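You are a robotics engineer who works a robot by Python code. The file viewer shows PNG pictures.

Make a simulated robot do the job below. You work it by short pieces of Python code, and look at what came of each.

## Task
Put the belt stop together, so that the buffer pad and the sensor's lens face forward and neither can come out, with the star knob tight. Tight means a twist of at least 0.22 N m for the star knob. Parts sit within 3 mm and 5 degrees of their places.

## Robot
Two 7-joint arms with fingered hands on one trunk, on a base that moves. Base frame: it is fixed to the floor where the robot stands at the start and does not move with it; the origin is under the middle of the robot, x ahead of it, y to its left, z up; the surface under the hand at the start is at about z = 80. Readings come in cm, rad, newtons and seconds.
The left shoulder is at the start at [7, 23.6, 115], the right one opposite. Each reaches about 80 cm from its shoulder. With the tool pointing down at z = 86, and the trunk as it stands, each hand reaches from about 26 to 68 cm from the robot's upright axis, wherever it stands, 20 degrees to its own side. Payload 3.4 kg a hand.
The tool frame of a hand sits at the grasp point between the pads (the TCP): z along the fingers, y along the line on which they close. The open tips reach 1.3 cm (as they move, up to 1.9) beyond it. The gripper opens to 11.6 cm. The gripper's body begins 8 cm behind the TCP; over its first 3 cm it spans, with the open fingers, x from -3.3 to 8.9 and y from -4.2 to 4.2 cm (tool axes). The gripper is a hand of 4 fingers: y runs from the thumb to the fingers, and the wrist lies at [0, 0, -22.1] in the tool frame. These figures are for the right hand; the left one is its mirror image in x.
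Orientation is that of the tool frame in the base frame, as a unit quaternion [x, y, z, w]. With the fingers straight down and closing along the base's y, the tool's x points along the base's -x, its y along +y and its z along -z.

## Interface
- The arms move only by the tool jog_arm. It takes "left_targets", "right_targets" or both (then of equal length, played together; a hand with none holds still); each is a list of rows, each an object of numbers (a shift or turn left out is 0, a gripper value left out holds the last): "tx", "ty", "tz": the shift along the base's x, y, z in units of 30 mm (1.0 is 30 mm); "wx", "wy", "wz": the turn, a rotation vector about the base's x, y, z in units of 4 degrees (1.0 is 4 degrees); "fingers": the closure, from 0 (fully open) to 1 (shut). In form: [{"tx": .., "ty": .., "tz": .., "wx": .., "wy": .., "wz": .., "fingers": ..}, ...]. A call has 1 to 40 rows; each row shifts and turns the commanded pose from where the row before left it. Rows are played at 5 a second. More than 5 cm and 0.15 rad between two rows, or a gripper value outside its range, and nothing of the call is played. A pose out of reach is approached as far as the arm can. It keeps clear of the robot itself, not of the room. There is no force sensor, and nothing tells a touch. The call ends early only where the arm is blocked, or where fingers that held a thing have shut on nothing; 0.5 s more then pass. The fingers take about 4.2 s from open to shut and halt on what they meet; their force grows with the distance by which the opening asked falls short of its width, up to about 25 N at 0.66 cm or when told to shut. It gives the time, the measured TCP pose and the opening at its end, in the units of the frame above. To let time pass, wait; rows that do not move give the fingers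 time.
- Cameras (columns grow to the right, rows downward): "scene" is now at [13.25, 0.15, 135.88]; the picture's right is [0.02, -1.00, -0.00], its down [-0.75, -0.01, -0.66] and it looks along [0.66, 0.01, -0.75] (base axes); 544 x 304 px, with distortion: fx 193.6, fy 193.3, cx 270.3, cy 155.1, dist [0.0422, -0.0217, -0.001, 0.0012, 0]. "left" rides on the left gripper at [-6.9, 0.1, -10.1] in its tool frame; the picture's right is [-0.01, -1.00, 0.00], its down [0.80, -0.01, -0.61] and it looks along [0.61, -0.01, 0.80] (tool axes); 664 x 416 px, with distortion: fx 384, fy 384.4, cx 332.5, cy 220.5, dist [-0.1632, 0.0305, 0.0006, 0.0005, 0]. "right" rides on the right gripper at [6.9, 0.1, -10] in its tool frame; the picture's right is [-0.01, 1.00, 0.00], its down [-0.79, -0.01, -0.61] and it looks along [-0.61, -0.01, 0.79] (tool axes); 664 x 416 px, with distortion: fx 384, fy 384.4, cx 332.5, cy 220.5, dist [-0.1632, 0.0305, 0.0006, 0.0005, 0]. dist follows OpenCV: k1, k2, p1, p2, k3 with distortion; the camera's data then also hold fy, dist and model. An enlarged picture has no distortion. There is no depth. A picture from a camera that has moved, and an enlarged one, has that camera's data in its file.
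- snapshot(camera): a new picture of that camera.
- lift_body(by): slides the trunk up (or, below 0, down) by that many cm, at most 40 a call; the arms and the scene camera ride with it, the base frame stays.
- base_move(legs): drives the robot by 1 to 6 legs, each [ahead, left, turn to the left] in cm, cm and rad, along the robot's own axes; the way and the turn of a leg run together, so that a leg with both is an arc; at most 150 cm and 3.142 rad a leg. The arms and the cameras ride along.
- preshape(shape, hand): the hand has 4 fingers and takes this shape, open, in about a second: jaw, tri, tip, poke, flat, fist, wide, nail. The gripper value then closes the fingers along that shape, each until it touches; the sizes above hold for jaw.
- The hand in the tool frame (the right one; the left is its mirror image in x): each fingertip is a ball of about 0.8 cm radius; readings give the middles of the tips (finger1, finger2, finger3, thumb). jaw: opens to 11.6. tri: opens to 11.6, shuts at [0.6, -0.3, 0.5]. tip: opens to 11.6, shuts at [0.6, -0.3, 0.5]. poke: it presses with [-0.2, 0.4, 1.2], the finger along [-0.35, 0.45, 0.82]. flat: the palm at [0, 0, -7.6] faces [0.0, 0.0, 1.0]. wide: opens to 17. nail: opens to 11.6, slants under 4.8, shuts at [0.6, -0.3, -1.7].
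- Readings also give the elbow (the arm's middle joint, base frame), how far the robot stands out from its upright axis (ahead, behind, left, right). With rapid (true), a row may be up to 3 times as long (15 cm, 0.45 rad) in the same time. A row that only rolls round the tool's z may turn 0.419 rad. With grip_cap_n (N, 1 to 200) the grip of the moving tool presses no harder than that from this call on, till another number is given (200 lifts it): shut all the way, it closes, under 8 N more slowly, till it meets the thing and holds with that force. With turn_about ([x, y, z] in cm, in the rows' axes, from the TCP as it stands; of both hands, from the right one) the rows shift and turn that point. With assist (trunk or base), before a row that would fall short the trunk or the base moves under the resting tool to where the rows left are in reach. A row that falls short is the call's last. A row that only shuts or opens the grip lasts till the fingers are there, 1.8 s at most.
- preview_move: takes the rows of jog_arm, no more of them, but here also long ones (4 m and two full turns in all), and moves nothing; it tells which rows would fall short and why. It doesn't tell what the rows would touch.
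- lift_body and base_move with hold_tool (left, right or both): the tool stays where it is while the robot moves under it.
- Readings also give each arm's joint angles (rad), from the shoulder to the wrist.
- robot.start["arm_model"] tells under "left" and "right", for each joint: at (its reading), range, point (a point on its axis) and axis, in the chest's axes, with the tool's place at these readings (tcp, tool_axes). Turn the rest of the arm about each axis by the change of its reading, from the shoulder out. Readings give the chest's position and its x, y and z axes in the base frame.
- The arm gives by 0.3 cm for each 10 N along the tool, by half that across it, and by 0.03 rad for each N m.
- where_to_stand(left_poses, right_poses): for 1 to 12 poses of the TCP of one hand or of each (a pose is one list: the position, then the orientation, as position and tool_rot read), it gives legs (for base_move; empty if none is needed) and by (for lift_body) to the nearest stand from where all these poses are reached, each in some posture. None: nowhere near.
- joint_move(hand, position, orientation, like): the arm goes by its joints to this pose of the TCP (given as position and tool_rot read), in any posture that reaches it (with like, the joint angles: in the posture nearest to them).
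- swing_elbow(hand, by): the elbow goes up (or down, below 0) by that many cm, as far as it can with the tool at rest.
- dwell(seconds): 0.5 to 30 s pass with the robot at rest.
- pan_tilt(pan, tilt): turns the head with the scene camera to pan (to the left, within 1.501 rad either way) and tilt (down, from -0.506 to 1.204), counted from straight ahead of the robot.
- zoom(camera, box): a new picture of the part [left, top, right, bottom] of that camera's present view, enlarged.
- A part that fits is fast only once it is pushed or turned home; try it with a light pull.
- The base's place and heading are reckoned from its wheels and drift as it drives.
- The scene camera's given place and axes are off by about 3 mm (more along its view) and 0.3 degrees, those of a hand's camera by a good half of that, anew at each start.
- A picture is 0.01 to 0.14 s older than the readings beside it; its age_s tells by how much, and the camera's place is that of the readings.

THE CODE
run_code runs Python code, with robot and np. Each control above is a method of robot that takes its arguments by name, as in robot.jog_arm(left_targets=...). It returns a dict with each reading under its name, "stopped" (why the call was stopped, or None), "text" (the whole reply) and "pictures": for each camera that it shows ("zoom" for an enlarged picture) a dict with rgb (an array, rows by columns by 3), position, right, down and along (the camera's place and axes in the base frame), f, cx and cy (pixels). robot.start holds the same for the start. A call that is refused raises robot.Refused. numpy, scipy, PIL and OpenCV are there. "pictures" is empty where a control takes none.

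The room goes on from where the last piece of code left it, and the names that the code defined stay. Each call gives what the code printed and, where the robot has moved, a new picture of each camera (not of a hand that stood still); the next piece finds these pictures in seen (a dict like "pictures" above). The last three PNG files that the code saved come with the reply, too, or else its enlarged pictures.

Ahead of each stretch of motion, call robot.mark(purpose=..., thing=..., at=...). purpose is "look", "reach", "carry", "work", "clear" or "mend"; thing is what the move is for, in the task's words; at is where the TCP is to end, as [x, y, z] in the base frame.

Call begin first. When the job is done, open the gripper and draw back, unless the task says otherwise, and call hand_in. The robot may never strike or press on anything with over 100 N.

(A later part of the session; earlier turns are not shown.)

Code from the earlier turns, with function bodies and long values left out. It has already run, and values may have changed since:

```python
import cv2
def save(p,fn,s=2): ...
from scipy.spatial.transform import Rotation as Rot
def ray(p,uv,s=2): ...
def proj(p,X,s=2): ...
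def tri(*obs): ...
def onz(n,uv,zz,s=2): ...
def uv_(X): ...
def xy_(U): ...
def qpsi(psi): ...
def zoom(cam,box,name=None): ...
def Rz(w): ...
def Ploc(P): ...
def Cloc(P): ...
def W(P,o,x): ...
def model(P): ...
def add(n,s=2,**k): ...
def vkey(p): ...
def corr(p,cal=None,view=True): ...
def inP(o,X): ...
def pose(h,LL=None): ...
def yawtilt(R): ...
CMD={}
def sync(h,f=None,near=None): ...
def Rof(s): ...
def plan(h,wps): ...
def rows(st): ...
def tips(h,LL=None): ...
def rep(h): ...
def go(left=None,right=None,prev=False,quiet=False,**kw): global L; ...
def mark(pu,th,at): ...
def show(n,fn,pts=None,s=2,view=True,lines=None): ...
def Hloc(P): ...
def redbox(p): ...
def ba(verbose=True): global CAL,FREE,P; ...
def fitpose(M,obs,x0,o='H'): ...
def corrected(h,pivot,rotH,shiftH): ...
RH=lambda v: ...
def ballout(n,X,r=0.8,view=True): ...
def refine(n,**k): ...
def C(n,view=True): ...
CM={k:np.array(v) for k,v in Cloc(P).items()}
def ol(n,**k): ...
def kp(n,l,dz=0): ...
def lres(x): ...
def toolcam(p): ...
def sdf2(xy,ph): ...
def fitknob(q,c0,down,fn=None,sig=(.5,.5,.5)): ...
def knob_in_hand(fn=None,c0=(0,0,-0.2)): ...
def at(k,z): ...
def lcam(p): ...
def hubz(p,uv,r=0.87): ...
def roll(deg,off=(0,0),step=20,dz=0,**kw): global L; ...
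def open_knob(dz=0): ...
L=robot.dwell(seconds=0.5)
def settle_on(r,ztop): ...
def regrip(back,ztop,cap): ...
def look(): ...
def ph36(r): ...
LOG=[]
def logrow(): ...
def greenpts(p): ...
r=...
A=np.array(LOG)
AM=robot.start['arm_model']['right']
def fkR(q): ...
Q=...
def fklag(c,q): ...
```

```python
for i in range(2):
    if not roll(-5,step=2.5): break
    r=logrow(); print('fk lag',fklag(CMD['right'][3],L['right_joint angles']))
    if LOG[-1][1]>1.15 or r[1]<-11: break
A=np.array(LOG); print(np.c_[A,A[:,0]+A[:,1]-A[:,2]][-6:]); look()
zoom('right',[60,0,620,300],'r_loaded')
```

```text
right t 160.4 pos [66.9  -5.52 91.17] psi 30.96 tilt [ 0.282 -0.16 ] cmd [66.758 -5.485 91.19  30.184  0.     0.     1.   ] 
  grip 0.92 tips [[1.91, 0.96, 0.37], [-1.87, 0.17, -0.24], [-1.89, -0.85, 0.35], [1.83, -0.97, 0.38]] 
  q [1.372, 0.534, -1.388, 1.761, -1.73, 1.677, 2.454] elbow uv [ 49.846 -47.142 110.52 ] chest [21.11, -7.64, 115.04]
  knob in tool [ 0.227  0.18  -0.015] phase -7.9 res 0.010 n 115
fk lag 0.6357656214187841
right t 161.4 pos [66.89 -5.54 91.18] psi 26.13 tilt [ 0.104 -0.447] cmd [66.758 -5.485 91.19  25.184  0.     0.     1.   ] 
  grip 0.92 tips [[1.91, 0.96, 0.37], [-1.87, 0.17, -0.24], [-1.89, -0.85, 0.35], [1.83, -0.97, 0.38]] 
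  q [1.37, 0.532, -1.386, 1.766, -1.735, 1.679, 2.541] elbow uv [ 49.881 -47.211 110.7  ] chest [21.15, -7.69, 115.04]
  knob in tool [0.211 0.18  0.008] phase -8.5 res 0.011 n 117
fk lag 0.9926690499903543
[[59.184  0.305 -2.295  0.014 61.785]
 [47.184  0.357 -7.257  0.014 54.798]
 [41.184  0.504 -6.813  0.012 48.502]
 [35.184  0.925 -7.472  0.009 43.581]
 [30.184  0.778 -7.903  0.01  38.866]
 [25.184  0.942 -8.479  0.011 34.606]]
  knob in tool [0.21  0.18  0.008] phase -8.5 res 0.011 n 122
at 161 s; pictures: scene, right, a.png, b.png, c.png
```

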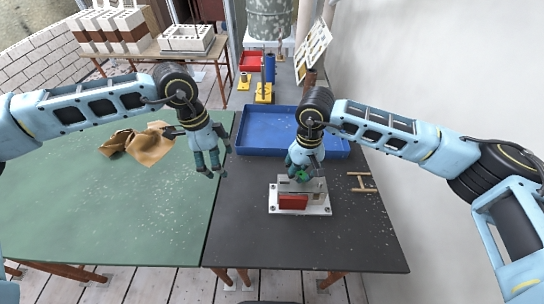

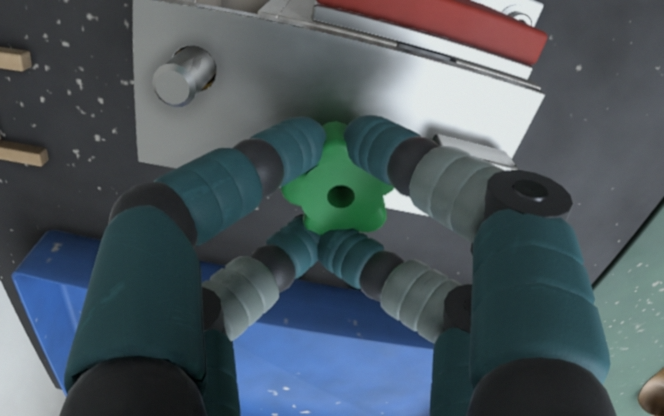

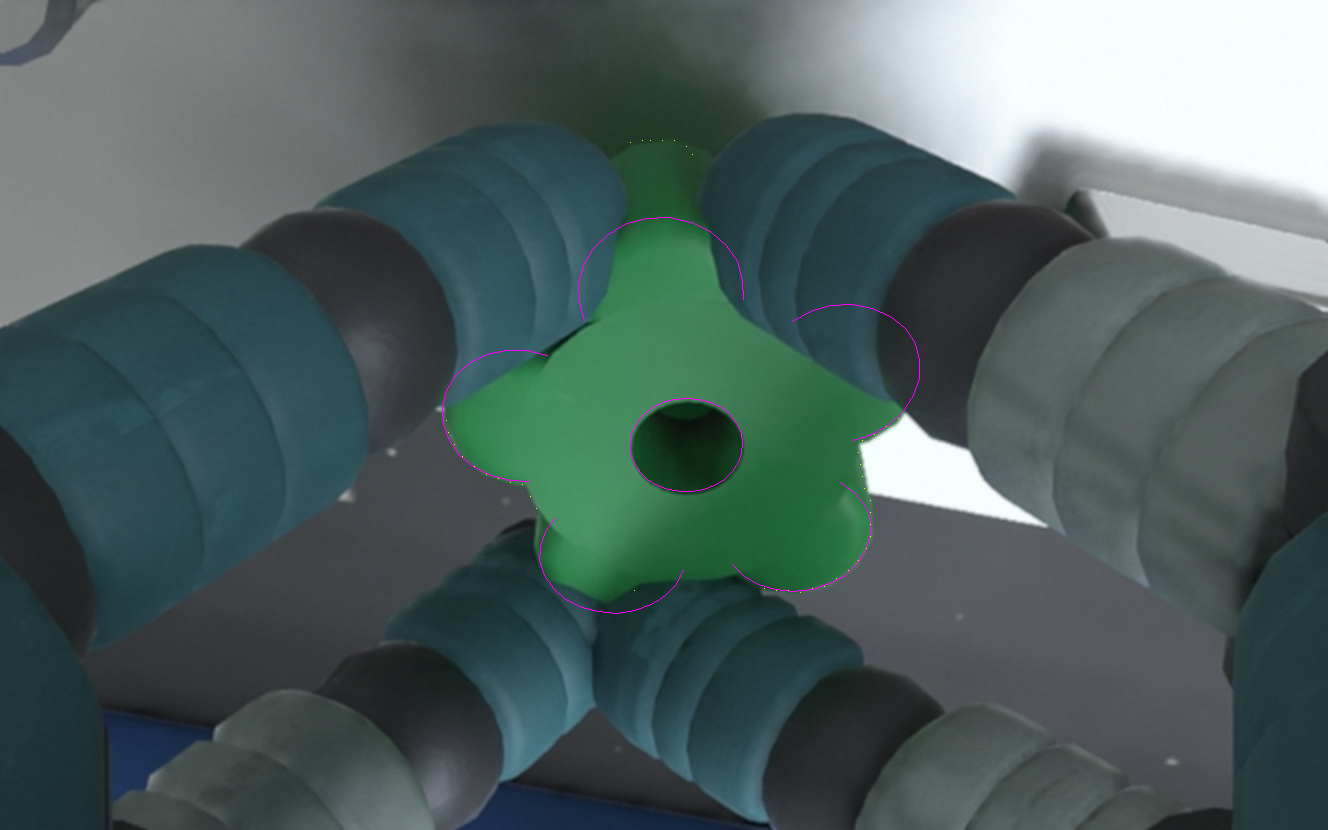

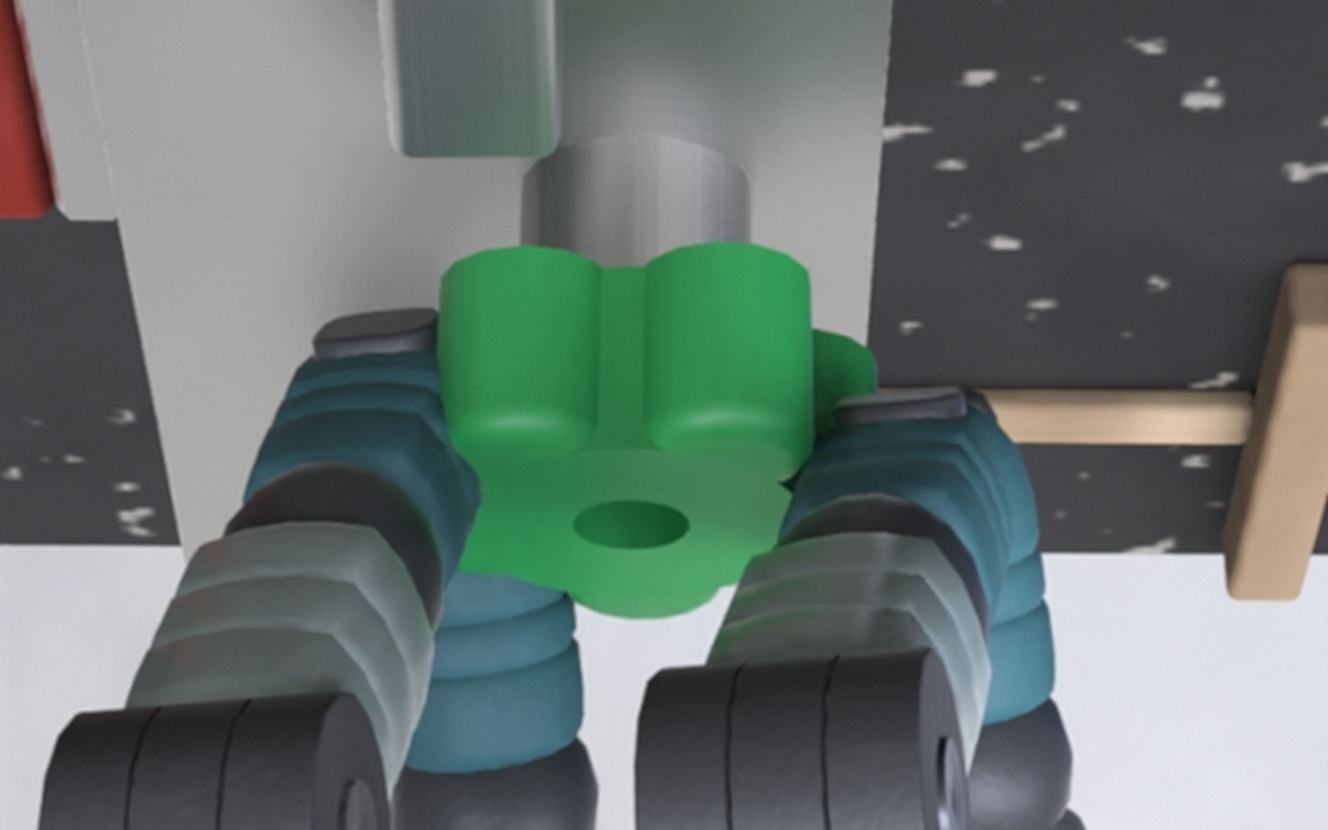

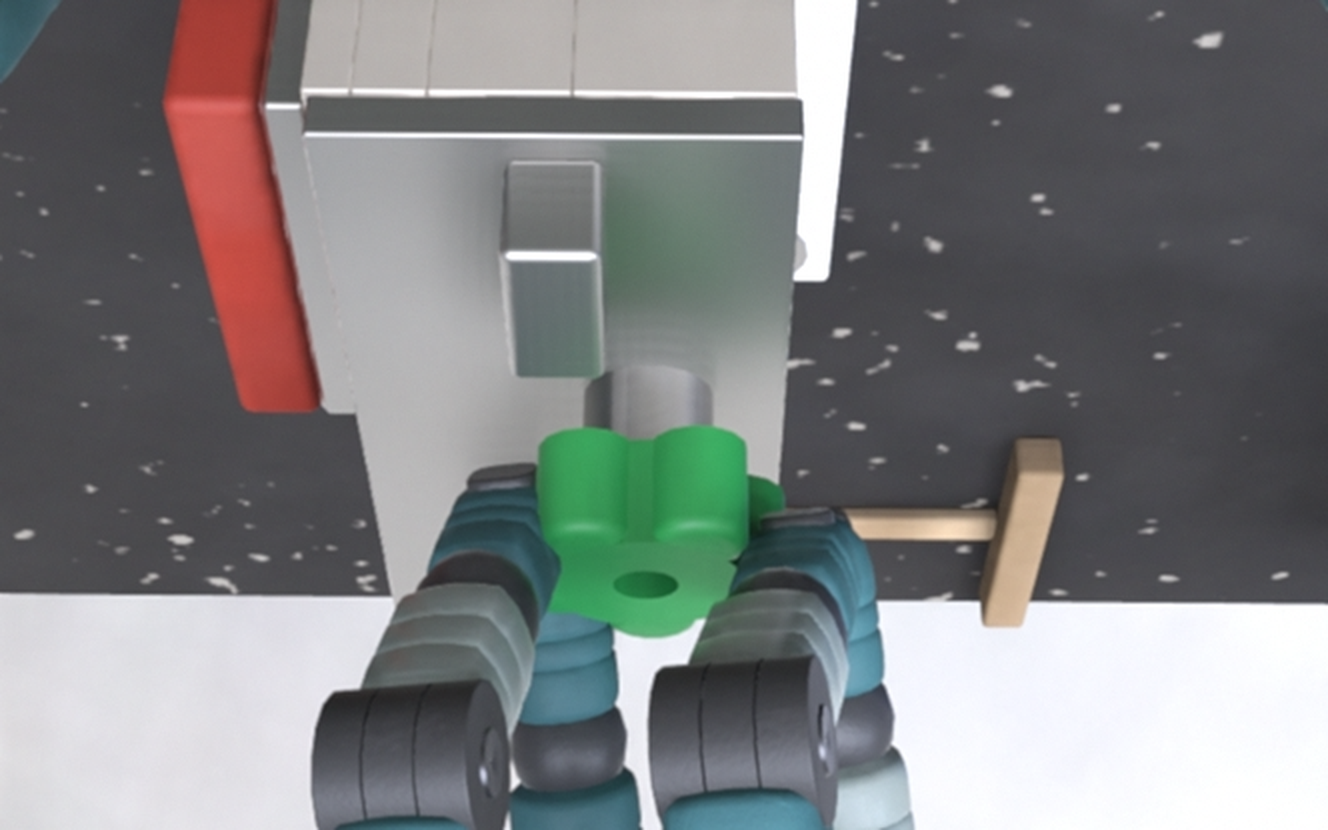

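```python
end=xy_([60,-36,101]); mark('clear','star knob',end)
go(right=[dict(f=0.68)])
r=logrow(); A=np.array(LOG); print(np.c_[A,A[:,0]+A[:,1]-A[:,2]][-3:])
zoom('right',[60,0,620,300],'r_free'); show('r_free','a.png'); show('r_loaded','b.png')
```

```text
{"right joints allow a turn about the tool's z of": [0.524, -5.411]}
right t 163.0 pos [66.5  -5.48 91.42] psi 25.29 tilt [ 0.137 -0.087] cmd [66.758 -5.485 91.19  25.184  0.     0.     0.68 ] 
  grip 3.88 tips [[1.88, 2.7, 0.53], [-1.79, 2.8, 0.52], [-1.86, -2.78, 0.45], [1.76, -2.64, 0.45]] 
  q [1.37, 0.531, -1.382, 1.763, -1.73, 1.682, 2.557] elbow uv [ 49.881 -47.211 110.7  ] chest [20.81, -7.82, 115.01]
  knob in tool [-0.082  0.006  0.186] phase -9.8 res 0.016 n 367
[[30.184  0.778 -7.903  0.01  38.866]
 [25.184  0.942 -8.479  0.011 34.606]
 [25.184  0.109 -9.767  0.016 35.061]]
at 163 s; pictures: scene, right, a.png, b.png
```

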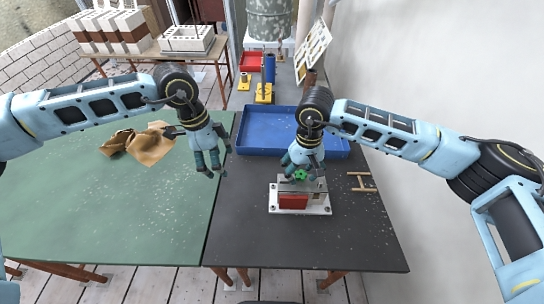

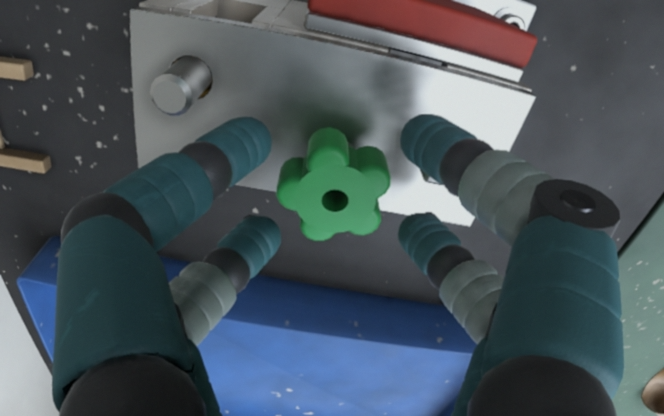

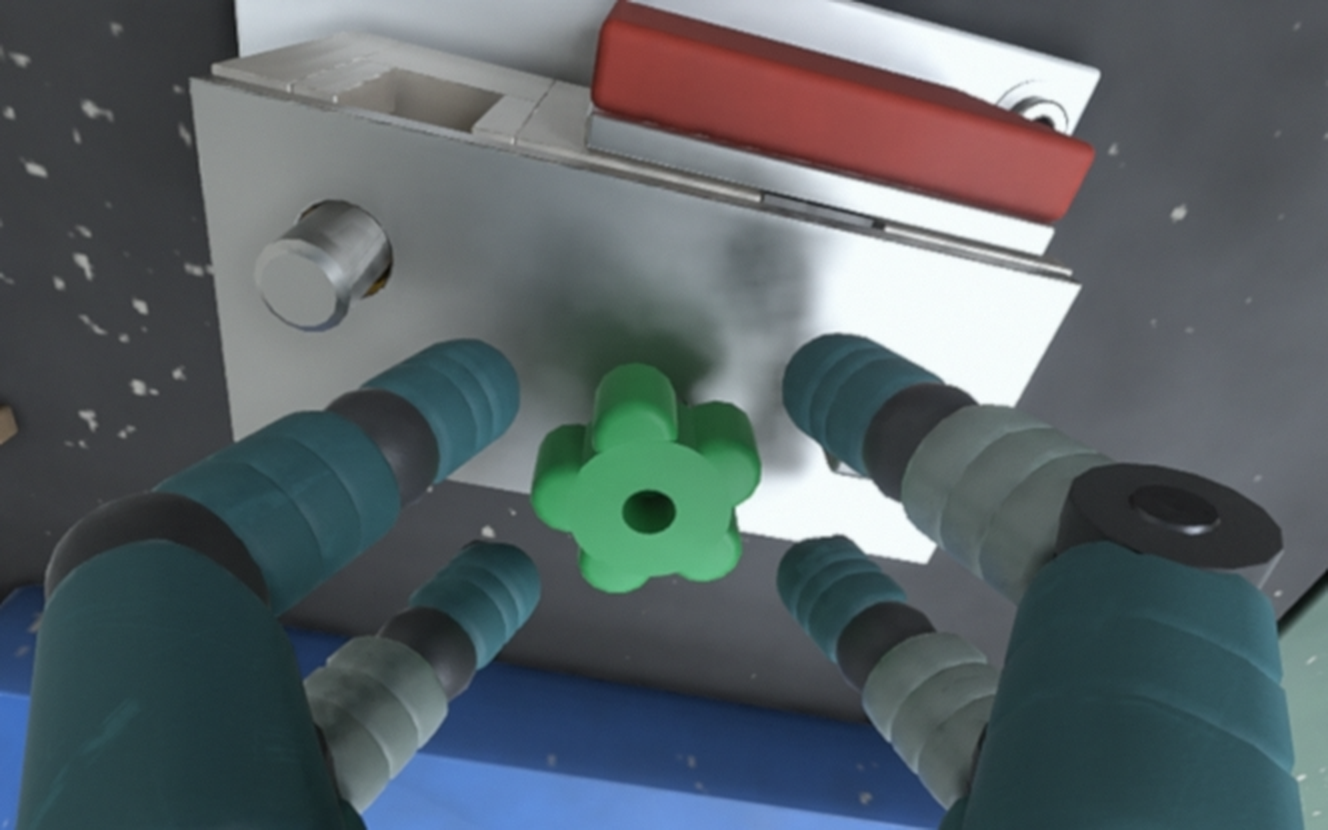

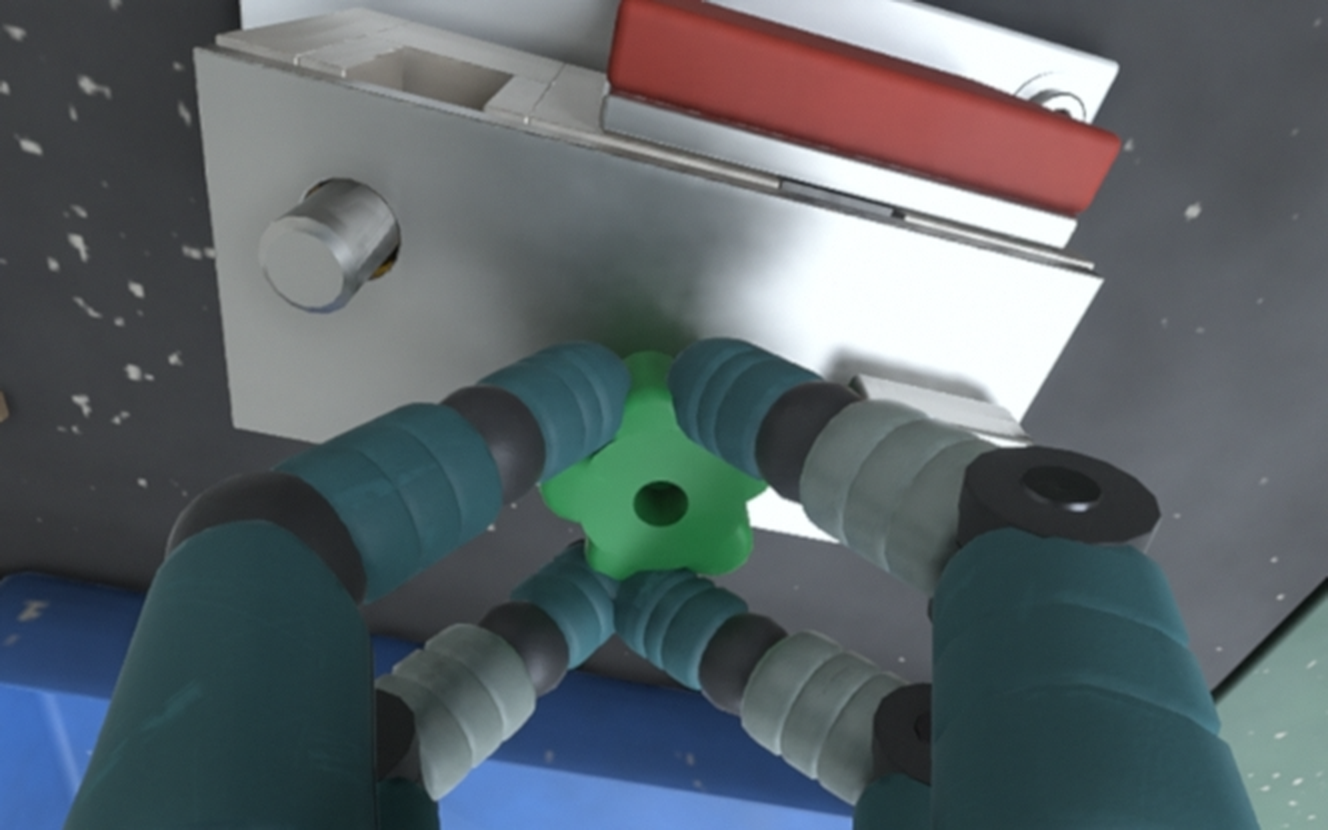

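```python
end=xy_([62,-24,103]); mark('clear','star knob',end)
wr=[dict(d=(0,0,3),n=2),dict(p=end,f=0.2,n=5)]
if go(right=wr,prev=True): go(right=wr)
zoom('scene',[262,160,340,218],'sF'); show('sF','a.png')
zoom('left',[245,170,410,380],'lF'); show('lF','b.png')
zoom('scene',[200,95,400,250],'sF2'); show('sF2','c.png')
```

```text
7 rows every row is in reach
right fingertips at the last pose, as now bent (base frame): [[62.8, -8.2, 102.6], [66.2, -6.5, 102.6], [68.5, -11.5, 102.7], [65.1, -13.1, 102.7]]
{"right joints allow a turn about the tool's z of": [0.524, -5.411]}
right t 165.0 pos [ 65.63  -9.9  103.2 ] psi 25.29 tilt [ 0.137 -0.087] cmd [ 65.759  -9.782 103.     25.184   0.      0.      0.2  ] 
  grip 9.42 tips [[1.86, 5.33, 0.56], [-1.94, 5.36, 0.46], [-1.86, -5.47, 0.57], [1.84, -5.39, 0.5]] 
  q [1.712, 0.675, -1.412, 1.852, -1.396, 1.772, 2.553] elbow uv [ 47.984 -50.443 119.11 ] chest [20.81, -7.84, 115.02]
at 165 s; pictures: scene, right, a.png, b.png, c.png
```

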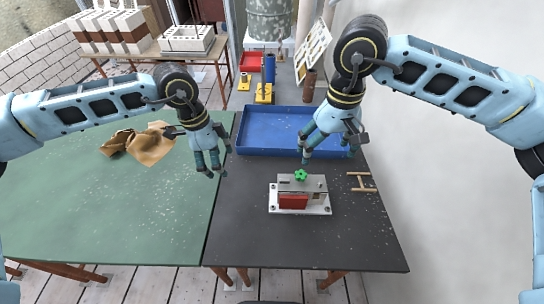

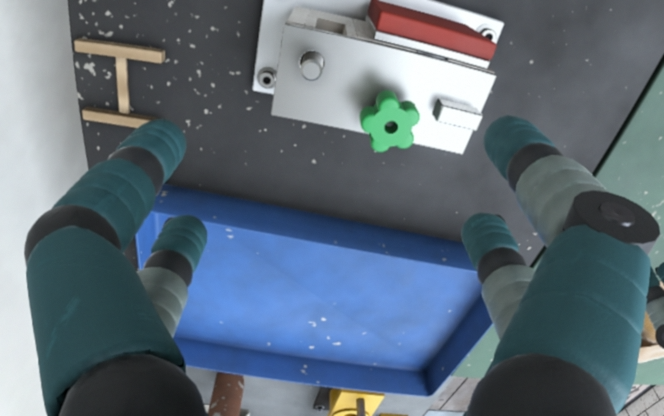

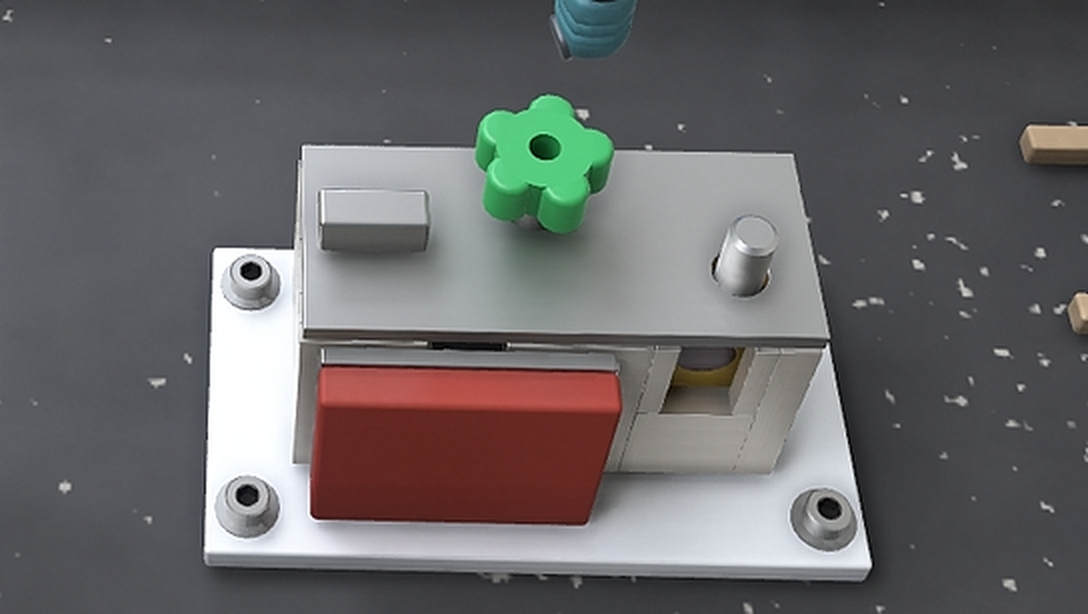

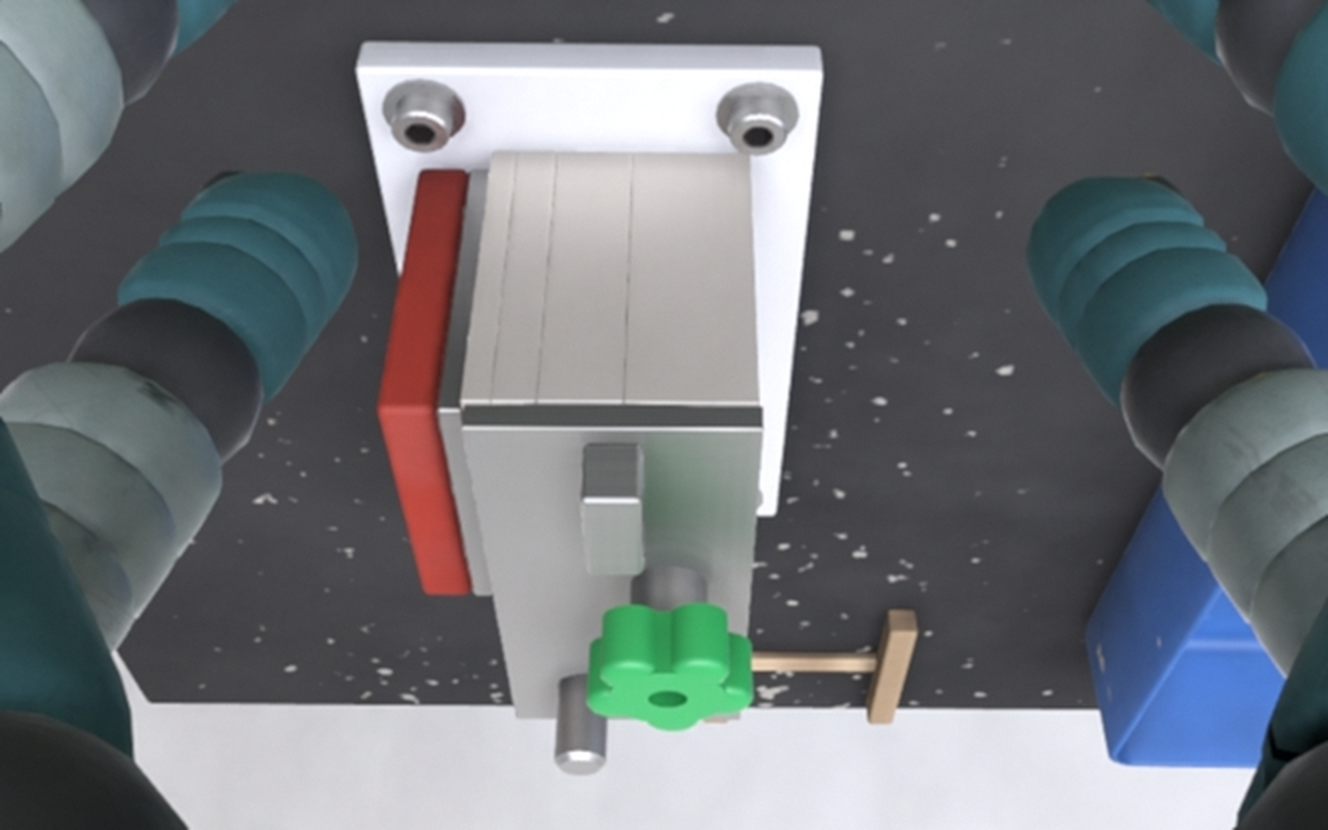

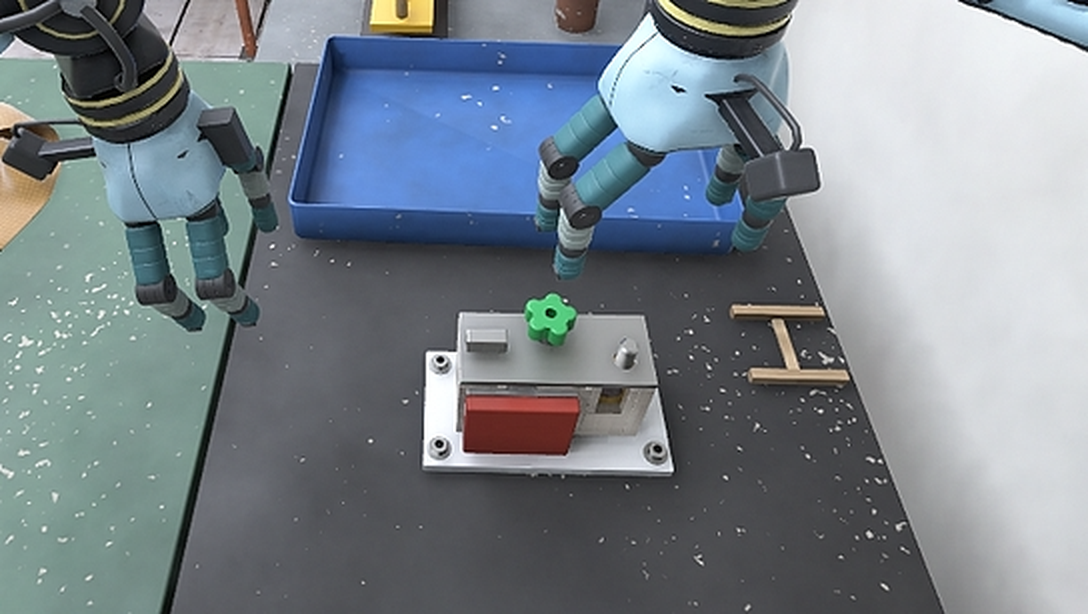

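```python
refine('sF',boltBL=(250,271),boltFL=(246,495),boltFR=(829,509),BFL=(293,462),BFR=(773,473),TFR=(821,351))
refine('lF',boltFL=(421,133),boltBL=(757,135),TFL=(463,400),TBL=(760,403),BFL=(492,152),BBL=(750,155))
x=fitpose(CM,ol('sF',covFL=(304,328),covFR=(302,145),covNL=(829,336),covNR=(793,154))+ol('lF',covFL=(461,426),covFR=(763,430),covNL=(516,718),covNR=(741,720)),[0,0,.6,0,0,0])
c=np.array([P['CD']/2,P['CL']/2,0]); print('centre offset',x[:3]+Rot.from_rotvec(x[3:],degrees=True).apply(c)-[P['HD']/2,P['HL']/2,0.6])
```

```text
sF max res px 2.4971316610603935 [-0.163 -0.293 -0.274  0.344  0.022 -0.228]
lF max res px 2.215250574863717 [-0.153  0.372  0.106 -0.029 -0.76  -0.268]
fit [ 0.129 -0.11   0.553  0.161 -0.314  0.278] sd [0.027 0.025 0.03  0.126 0.298 0.126] 
 res [-1.   0.4 -0.6 -0.1  1.   1.4  0.3 -0.8  0.1  0.6  0.2 -0.4  1.1 -0.1 -0.7 -0. ]
centre offset [ 0.088 -0.076 -0.011]
at 165 s; pictures: none, as the robot has not moved
```

Request:
hand_in()

```text
Handed in.
```

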